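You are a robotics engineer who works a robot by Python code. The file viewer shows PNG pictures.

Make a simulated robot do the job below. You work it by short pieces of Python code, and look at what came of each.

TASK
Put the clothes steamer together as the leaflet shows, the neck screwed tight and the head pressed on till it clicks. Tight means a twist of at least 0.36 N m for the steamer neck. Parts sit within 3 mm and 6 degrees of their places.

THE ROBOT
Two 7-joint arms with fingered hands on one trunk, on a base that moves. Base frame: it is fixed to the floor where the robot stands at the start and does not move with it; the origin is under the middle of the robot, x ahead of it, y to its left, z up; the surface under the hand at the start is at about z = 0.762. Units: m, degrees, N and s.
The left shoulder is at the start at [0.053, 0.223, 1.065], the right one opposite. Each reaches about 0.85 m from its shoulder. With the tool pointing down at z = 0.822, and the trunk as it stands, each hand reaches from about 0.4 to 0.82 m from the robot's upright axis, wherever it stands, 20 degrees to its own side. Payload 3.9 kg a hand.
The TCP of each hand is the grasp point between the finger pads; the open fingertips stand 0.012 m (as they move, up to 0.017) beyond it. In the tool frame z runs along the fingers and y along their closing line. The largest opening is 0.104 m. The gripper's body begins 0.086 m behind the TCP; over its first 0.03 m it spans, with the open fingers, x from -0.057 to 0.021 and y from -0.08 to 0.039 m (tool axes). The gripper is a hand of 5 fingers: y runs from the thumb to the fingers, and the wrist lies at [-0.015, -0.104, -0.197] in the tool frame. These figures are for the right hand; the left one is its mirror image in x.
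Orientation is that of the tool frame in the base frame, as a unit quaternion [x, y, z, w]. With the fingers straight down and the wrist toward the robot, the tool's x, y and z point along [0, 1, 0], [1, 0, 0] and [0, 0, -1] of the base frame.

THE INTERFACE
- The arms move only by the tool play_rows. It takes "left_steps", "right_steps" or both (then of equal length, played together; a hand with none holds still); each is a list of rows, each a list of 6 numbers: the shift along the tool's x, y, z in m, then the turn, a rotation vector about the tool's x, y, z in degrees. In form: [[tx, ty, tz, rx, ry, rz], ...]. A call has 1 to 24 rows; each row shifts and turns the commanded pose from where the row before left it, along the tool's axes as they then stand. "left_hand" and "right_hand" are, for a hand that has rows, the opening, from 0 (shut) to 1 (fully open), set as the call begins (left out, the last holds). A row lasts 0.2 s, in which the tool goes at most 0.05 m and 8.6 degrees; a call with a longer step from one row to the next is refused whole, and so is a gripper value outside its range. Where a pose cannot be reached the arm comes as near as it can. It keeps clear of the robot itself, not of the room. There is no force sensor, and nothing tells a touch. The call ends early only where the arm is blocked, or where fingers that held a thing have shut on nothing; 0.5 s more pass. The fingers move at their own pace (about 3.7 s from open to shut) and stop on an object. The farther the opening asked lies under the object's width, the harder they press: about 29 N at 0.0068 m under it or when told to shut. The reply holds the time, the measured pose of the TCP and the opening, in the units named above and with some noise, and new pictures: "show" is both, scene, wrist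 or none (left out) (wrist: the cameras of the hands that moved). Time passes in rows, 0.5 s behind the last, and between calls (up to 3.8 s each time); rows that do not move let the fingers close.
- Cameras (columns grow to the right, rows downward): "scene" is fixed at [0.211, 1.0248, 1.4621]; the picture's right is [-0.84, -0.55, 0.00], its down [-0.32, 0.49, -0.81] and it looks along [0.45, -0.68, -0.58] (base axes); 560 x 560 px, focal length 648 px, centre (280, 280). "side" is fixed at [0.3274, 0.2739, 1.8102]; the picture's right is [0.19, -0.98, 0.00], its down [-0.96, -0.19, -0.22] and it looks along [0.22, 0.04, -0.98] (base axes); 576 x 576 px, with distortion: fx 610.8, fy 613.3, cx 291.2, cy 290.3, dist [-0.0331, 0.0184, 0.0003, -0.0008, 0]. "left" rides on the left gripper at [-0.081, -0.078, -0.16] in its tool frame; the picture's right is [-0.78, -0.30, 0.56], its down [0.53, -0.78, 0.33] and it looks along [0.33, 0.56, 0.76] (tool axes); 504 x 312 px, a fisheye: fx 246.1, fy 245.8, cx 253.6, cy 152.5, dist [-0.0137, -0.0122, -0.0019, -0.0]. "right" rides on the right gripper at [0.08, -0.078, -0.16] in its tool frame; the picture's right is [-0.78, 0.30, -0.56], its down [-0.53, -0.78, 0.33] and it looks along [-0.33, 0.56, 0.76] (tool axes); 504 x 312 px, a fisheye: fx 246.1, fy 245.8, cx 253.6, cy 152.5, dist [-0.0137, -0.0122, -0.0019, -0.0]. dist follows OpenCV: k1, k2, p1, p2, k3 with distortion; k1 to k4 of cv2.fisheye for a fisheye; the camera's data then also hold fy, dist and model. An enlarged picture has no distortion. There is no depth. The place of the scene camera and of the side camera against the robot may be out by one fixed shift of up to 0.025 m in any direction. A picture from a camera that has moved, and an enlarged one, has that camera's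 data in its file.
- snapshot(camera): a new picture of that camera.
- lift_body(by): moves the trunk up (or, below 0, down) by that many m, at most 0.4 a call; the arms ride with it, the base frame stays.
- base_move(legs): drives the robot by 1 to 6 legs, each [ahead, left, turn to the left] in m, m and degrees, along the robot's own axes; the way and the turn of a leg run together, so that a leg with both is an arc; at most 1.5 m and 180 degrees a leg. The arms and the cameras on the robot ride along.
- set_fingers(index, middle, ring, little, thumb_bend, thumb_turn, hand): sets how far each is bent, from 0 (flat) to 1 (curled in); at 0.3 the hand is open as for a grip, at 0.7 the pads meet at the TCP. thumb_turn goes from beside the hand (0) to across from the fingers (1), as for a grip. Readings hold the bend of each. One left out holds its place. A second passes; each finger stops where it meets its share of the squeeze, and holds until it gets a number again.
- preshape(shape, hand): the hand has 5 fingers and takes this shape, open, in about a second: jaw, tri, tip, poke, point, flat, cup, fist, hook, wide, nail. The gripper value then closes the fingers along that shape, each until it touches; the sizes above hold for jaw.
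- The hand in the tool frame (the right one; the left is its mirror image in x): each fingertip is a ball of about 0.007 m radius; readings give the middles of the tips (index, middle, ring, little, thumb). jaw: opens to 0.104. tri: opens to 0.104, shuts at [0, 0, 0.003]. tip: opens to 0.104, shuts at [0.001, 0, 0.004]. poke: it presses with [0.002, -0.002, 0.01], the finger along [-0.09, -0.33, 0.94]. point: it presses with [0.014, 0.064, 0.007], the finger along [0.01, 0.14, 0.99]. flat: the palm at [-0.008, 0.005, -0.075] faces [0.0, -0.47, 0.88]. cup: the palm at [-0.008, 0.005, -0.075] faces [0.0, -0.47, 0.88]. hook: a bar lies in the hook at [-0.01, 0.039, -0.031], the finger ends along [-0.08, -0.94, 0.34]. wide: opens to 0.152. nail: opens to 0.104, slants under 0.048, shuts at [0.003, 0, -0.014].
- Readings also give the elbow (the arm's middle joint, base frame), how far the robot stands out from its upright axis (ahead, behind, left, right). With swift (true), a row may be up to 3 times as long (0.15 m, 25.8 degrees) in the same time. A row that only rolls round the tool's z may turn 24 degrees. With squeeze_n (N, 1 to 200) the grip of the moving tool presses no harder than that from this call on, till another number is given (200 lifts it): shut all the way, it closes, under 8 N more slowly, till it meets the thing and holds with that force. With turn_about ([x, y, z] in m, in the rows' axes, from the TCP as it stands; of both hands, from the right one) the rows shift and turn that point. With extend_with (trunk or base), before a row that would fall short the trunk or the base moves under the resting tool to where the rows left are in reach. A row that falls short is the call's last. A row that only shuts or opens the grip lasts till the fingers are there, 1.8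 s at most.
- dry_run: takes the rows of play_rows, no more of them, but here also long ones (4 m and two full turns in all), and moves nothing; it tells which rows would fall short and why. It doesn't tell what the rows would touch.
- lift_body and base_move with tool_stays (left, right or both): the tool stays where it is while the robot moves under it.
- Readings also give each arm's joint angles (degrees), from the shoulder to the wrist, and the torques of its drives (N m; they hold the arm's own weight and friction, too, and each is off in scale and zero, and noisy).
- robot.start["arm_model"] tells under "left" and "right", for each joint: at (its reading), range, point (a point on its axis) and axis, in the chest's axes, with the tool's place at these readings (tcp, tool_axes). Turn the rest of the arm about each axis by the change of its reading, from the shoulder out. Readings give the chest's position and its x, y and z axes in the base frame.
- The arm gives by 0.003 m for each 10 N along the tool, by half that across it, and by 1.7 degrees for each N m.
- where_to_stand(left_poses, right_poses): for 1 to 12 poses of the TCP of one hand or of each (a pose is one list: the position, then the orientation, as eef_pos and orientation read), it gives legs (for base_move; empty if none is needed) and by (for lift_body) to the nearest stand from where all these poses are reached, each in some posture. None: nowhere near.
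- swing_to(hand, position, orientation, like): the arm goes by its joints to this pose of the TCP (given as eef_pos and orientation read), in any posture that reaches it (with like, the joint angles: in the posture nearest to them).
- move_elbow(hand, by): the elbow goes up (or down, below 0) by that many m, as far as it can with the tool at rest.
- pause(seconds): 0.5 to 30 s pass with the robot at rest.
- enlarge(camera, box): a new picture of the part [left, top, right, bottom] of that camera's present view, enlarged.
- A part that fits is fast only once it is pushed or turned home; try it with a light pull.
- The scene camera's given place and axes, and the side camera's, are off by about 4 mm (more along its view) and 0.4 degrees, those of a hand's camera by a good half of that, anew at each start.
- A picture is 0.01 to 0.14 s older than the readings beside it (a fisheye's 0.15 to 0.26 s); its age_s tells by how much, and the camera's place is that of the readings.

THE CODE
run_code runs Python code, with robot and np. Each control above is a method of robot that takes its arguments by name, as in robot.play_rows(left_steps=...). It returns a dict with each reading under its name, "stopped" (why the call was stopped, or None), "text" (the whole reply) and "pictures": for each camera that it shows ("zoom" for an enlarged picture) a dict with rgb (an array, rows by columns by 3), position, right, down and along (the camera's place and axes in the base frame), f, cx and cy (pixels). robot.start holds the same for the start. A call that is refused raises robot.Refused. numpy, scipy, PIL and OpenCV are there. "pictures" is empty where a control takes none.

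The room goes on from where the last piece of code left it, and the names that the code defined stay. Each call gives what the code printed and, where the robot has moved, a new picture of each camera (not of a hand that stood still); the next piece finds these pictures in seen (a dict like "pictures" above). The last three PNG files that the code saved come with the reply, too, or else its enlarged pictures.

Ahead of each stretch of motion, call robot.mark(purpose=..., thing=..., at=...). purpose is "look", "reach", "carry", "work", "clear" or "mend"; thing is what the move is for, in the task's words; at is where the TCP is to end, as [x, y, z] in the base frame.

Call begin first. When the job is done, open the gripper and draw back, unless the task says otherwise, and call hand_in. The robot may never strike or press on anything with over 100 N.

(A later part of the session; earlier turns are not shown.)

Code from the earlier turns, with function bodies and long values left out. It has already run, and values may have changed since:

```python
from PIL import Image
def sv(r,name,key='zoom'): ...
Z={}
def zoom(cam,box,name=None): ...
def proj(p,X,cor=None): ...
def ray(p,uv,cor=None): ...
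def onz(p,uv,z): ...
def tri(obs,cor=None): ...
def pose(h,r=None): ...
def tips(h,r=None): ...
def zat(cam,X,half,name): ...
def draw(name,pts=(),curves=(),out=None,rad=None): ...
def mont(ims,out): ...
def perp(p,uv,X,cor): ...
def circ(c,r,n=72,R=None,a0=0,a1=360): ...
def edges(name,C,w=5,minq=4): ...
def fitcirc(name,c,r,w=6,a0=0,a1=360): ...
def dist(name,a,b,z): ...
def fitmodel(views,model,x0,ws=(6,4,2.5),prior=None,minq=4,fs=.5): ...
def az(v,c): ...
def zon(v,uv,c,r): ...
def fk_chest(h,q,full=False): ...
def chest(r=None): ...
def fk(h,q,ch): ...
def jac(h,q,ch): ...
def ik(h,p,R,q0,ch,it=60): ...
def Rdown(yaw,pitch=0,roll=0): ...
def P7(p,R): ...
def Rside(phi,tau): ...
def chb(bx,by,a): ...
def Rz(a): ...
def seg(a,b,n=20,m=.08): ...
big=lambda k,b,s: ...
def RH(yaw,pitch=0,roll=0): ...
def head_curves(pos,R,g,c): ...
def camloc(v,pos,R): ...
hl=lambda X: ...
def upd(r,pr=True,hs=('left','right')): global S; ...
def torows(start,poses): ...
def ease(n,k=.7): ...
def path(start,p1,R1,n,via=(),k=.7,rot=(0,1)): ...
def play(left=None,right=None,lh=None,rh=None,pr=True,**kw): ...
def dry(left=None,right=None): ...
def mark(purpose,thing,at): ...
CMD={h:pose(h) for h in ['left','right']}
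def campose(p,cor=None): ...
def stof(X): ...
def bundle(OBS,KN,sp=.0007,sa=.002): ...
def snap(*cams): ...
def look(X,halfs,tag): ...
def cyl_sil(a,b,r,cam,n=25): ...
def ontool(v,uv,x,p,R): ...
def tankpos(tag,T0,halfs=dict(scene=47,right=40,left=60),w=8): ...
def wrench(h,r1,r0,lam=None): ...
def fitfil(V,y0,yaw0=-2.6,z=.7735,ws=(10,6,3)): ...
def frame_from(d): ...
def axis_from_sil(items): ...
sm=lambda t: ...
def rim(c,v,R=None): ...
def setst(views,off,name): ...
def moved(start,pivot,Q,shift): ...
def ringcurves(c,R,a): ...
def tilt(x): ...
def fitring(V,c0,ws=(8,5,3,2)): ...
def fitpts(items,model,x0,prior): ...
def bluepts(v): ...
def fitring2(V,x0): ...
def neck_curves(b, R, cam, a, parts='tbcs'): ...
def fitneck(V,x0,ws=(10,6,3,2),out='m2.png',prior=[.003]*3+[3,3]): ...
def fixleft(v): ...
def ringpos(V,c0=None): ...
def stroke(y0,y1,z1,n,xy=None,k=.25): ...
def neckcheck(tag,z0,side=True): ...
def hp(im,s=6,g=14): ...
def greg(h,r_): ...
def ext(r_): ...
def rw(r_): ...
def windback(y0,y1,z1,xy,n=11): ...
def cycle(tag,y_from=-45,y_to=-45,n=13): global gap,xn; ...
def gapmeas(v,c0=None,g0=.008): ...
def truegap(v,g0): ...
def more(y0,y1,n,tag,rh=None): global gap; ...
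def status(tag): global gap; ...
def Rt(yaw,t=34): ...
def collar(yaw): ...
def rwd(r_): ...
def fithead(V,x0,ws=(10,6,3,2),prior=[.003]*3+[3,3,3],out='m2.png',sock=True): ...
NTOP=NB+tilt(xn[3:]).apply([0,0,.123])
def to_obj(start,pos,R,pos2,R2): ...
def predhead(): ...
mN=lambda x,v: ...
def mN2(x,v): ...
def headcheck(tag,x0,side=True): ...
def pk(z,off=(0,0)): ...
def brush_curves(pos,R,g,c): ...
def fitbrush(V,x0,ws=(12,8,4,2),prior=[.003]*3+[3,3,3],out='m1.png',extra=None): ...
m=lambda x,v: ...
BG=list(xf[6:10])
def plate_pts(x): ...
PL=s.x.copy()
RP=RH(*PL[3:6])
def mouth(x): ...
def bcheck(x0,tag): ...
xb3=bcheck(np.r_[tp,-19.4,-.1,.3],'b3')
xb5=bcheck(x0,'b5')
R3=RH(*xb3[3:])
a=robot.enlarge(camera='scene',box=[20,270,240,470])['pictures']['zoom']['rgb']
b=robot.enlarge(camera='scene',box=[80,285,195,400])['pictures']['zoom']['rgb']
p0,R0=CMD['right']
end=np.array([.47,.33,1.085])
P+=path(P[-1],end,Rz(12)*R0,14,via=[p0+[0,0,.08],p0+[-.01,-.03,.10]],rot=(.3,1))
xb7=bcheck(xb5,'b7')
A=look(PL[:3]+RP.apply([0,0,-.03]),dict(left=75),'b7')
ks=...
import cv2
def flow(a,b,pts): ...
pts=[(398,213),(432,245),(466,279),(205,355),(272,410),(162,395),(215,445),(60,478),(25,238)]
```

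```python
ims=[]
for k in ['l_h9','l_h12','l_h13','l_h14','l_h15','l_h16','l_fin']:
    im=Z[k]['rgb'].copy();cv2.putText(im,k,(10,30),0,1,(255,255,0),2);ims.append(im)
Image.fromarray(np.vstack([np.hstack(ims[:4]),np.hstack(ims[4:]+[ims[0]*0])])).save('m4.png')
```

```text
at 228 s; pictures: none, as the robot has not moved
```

View /workdir/runs/start0/m4.png

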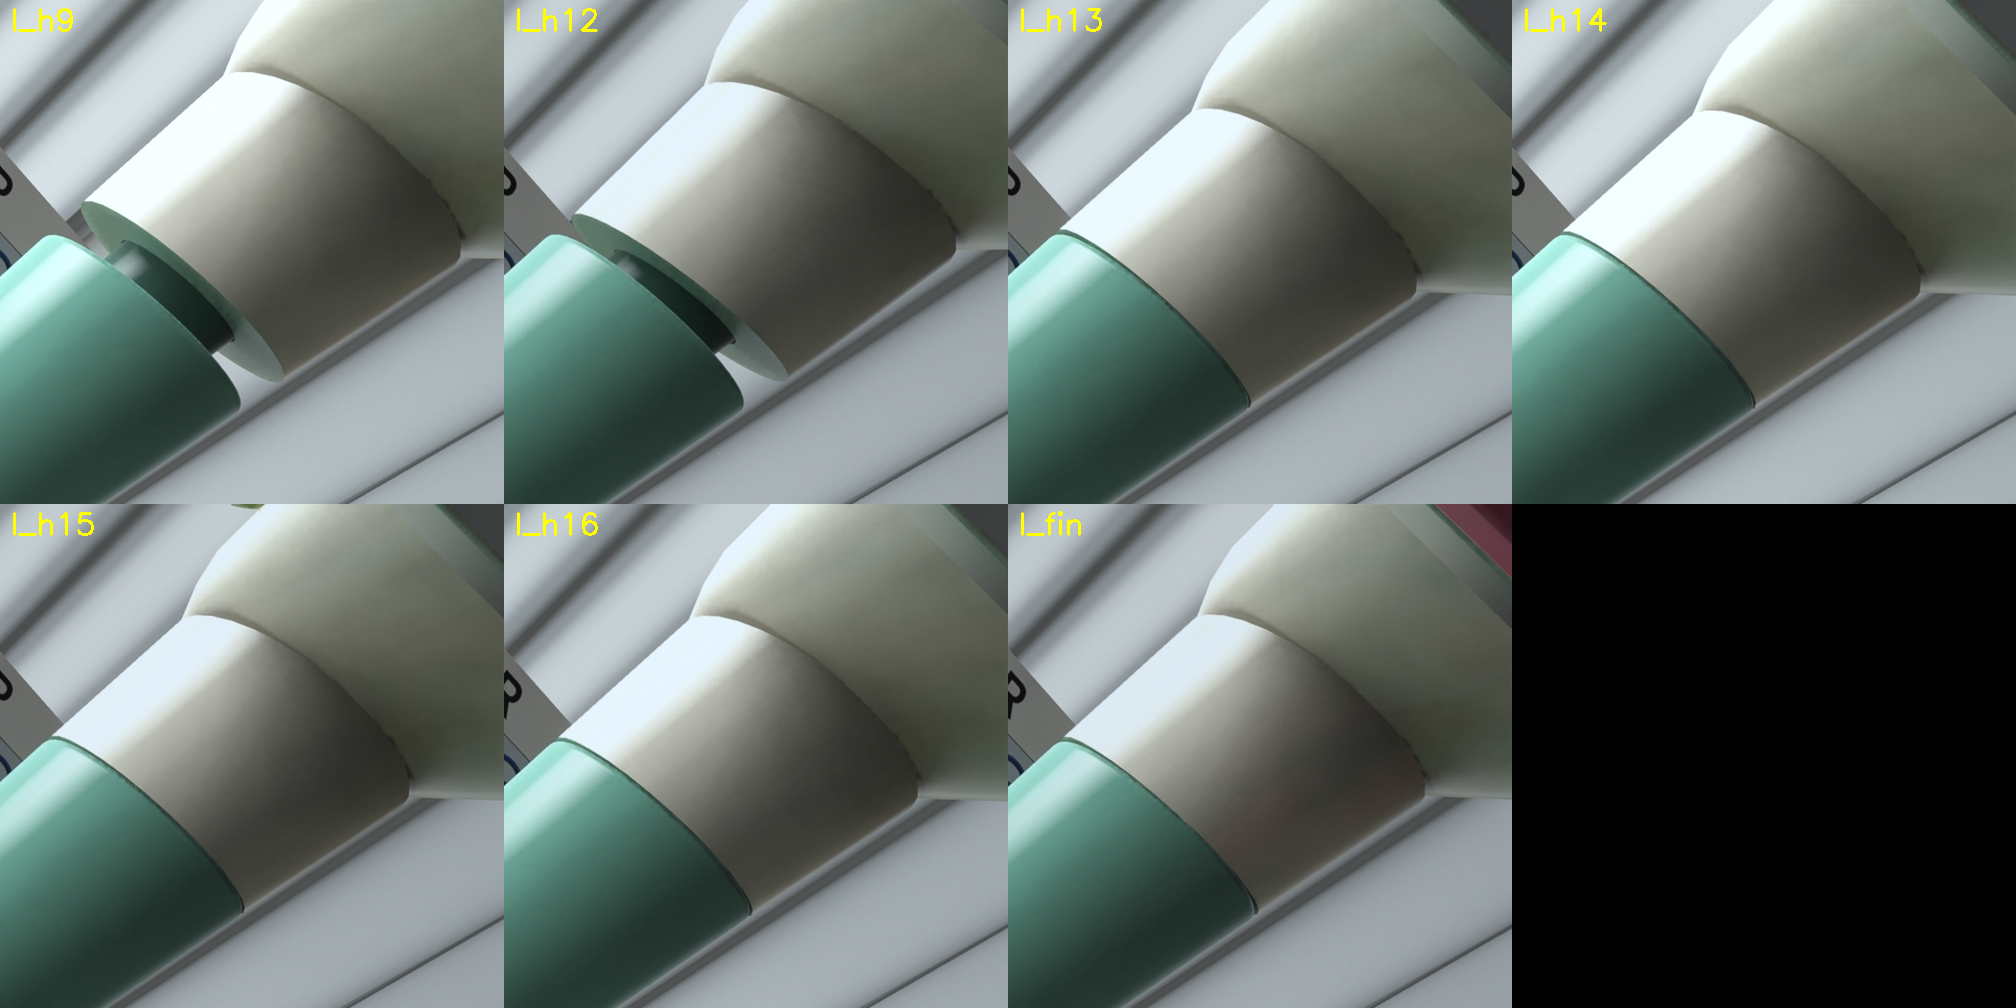

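```python
p0,R0=CMD['left']
end=p0+R0.apply([0,0,-.13])+[0,0,.02]
mark('clear','tank',end)
P=[(p0,R0)]*4+path(CMD['left'],end,R0,10,via=[p0+R0.apply([0,0,-.08])])
dry(left=P)
r=play(left=P,lh=1)
xb8=bcheck(xb7,'b8')
A=look(np.array([.565,.56,.90]),dict(scene=115,side=75,left=130),'end');mont([Z[a]['rgb'] for a in A],'m2.png')
```

```text
every row is in reach
left fingertips at the last pose, as now bent (base frame): [[0.561, 0.694, 0.878], [0.561, 0.698, 0.862], [0.558, 0.706, 0.846], [0.543, 0.721, 0.835], [0.456, 0.642, 0.873]]
left t 233.2 [0.513  0.6734 0.8741] err mm [-0.4 -0.7  2.5] deg [ 0.12 -0.05 -0.09] gap 0.152 bend [0.14, 0.16, 0.13, 0.02, 0.0, 1.0] 
   q [29.6, 46.9, -24.7, 105.1, 82.1, -27.4, 50.6] tq [9.63, 7.48, 6.9, 2.42, -0.08, 0.77, -0.16]
   [  0.2  -0.2 -44.3] [-19.7  -2.2   0.1] [0.26 0.77]
   [  0.2  -0.2 -44.3] [-19.7  -2.2   0.2] [0.27 0.78]
   [  0.2  -0.2 -44.3] [-19.7  -2.2   0.1] [0.26 0.77]
   [  0.2  -0.2 -44.3] [-19.7  -2.1   0.1] [0.26 0.77]
   [  0.2  -0.2 -44.3] [-19.7  -2.2   0.1] [0.26 0.77]
   [  0.2  -0.2 -44.3] [-19.7  -2.1   0.1] [0.26 0.77]
   [  0.2  -0.2 -44.3] [-19.7  -2.1   0.1] [0.26 0.77]
mouth [  0.2  -0.2 -44.3] ang [-0.3 -1.9 -0. ] [0.2572 0.7763]
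at 236 s; pictures: scene, left, side, m1.png, m2.png
```

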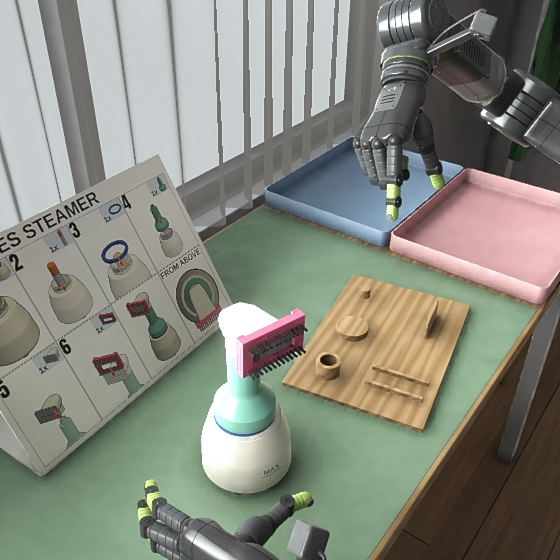

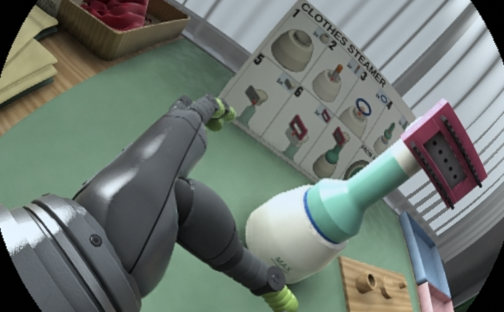

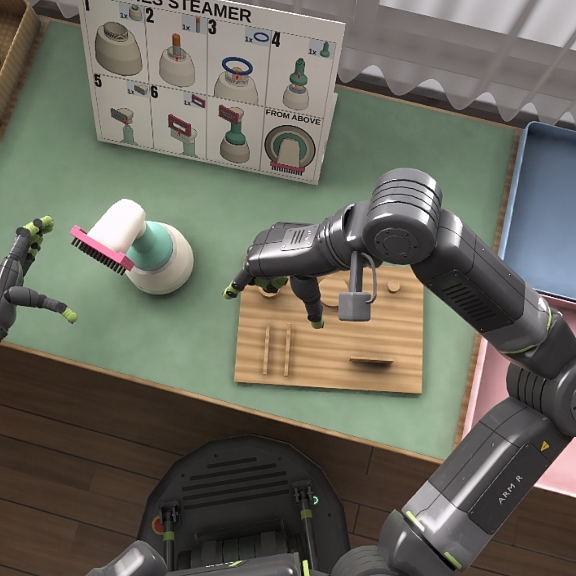

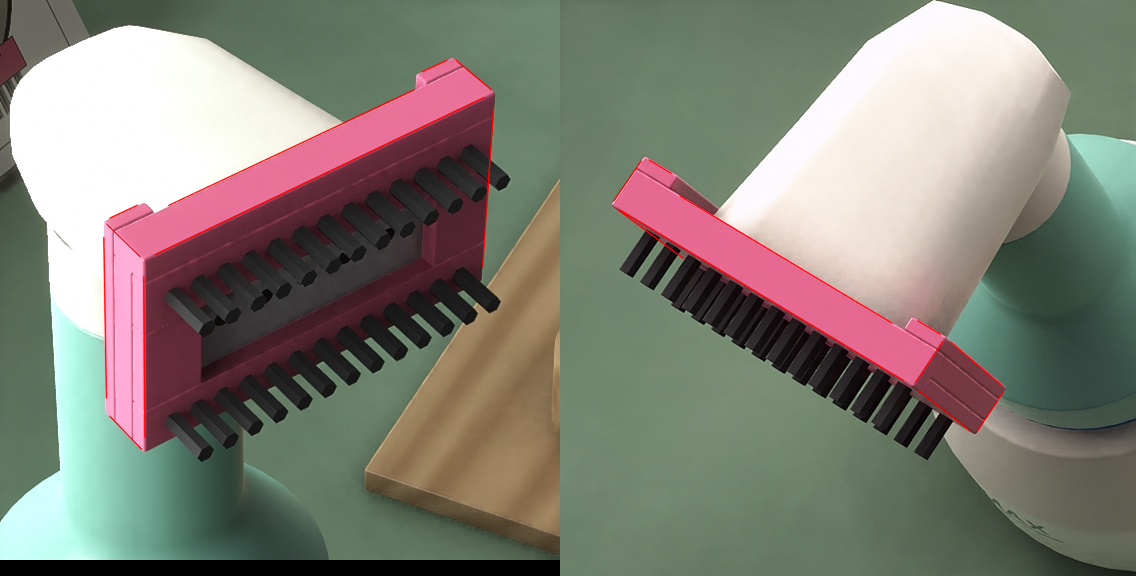

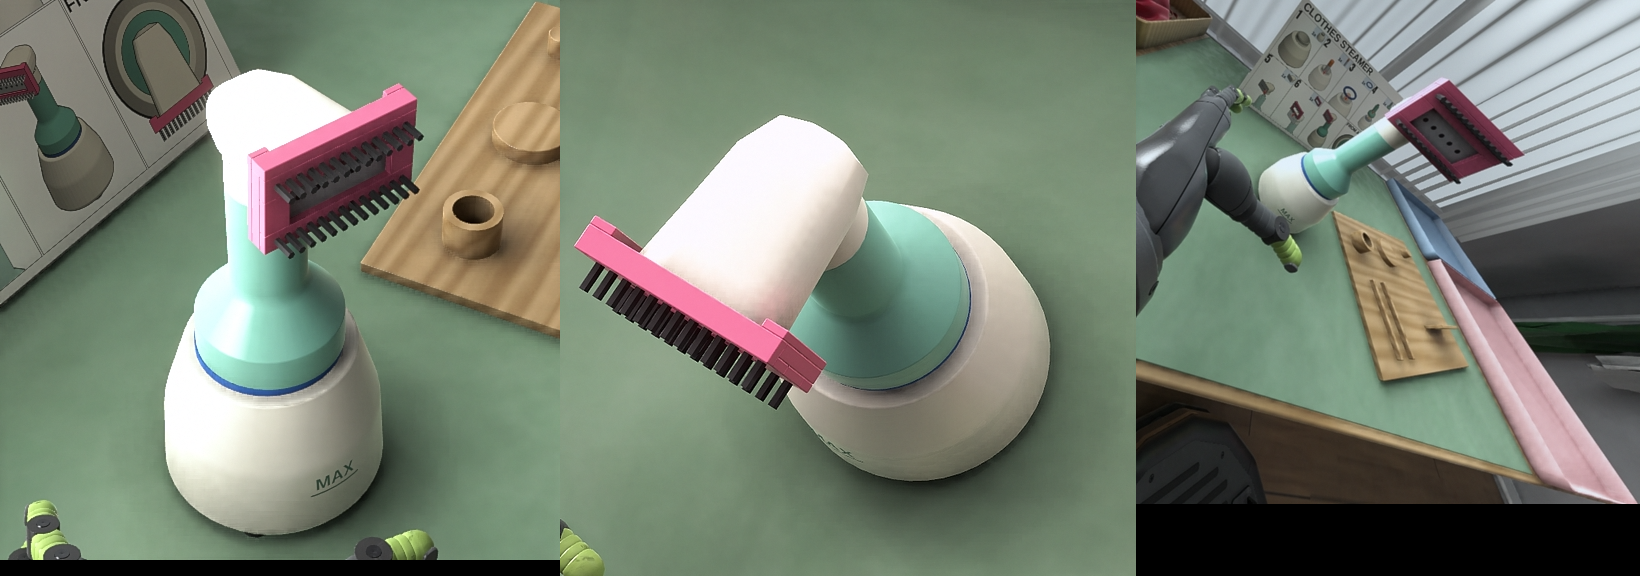

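Request:
hand_in()

```text
Handed in.
```

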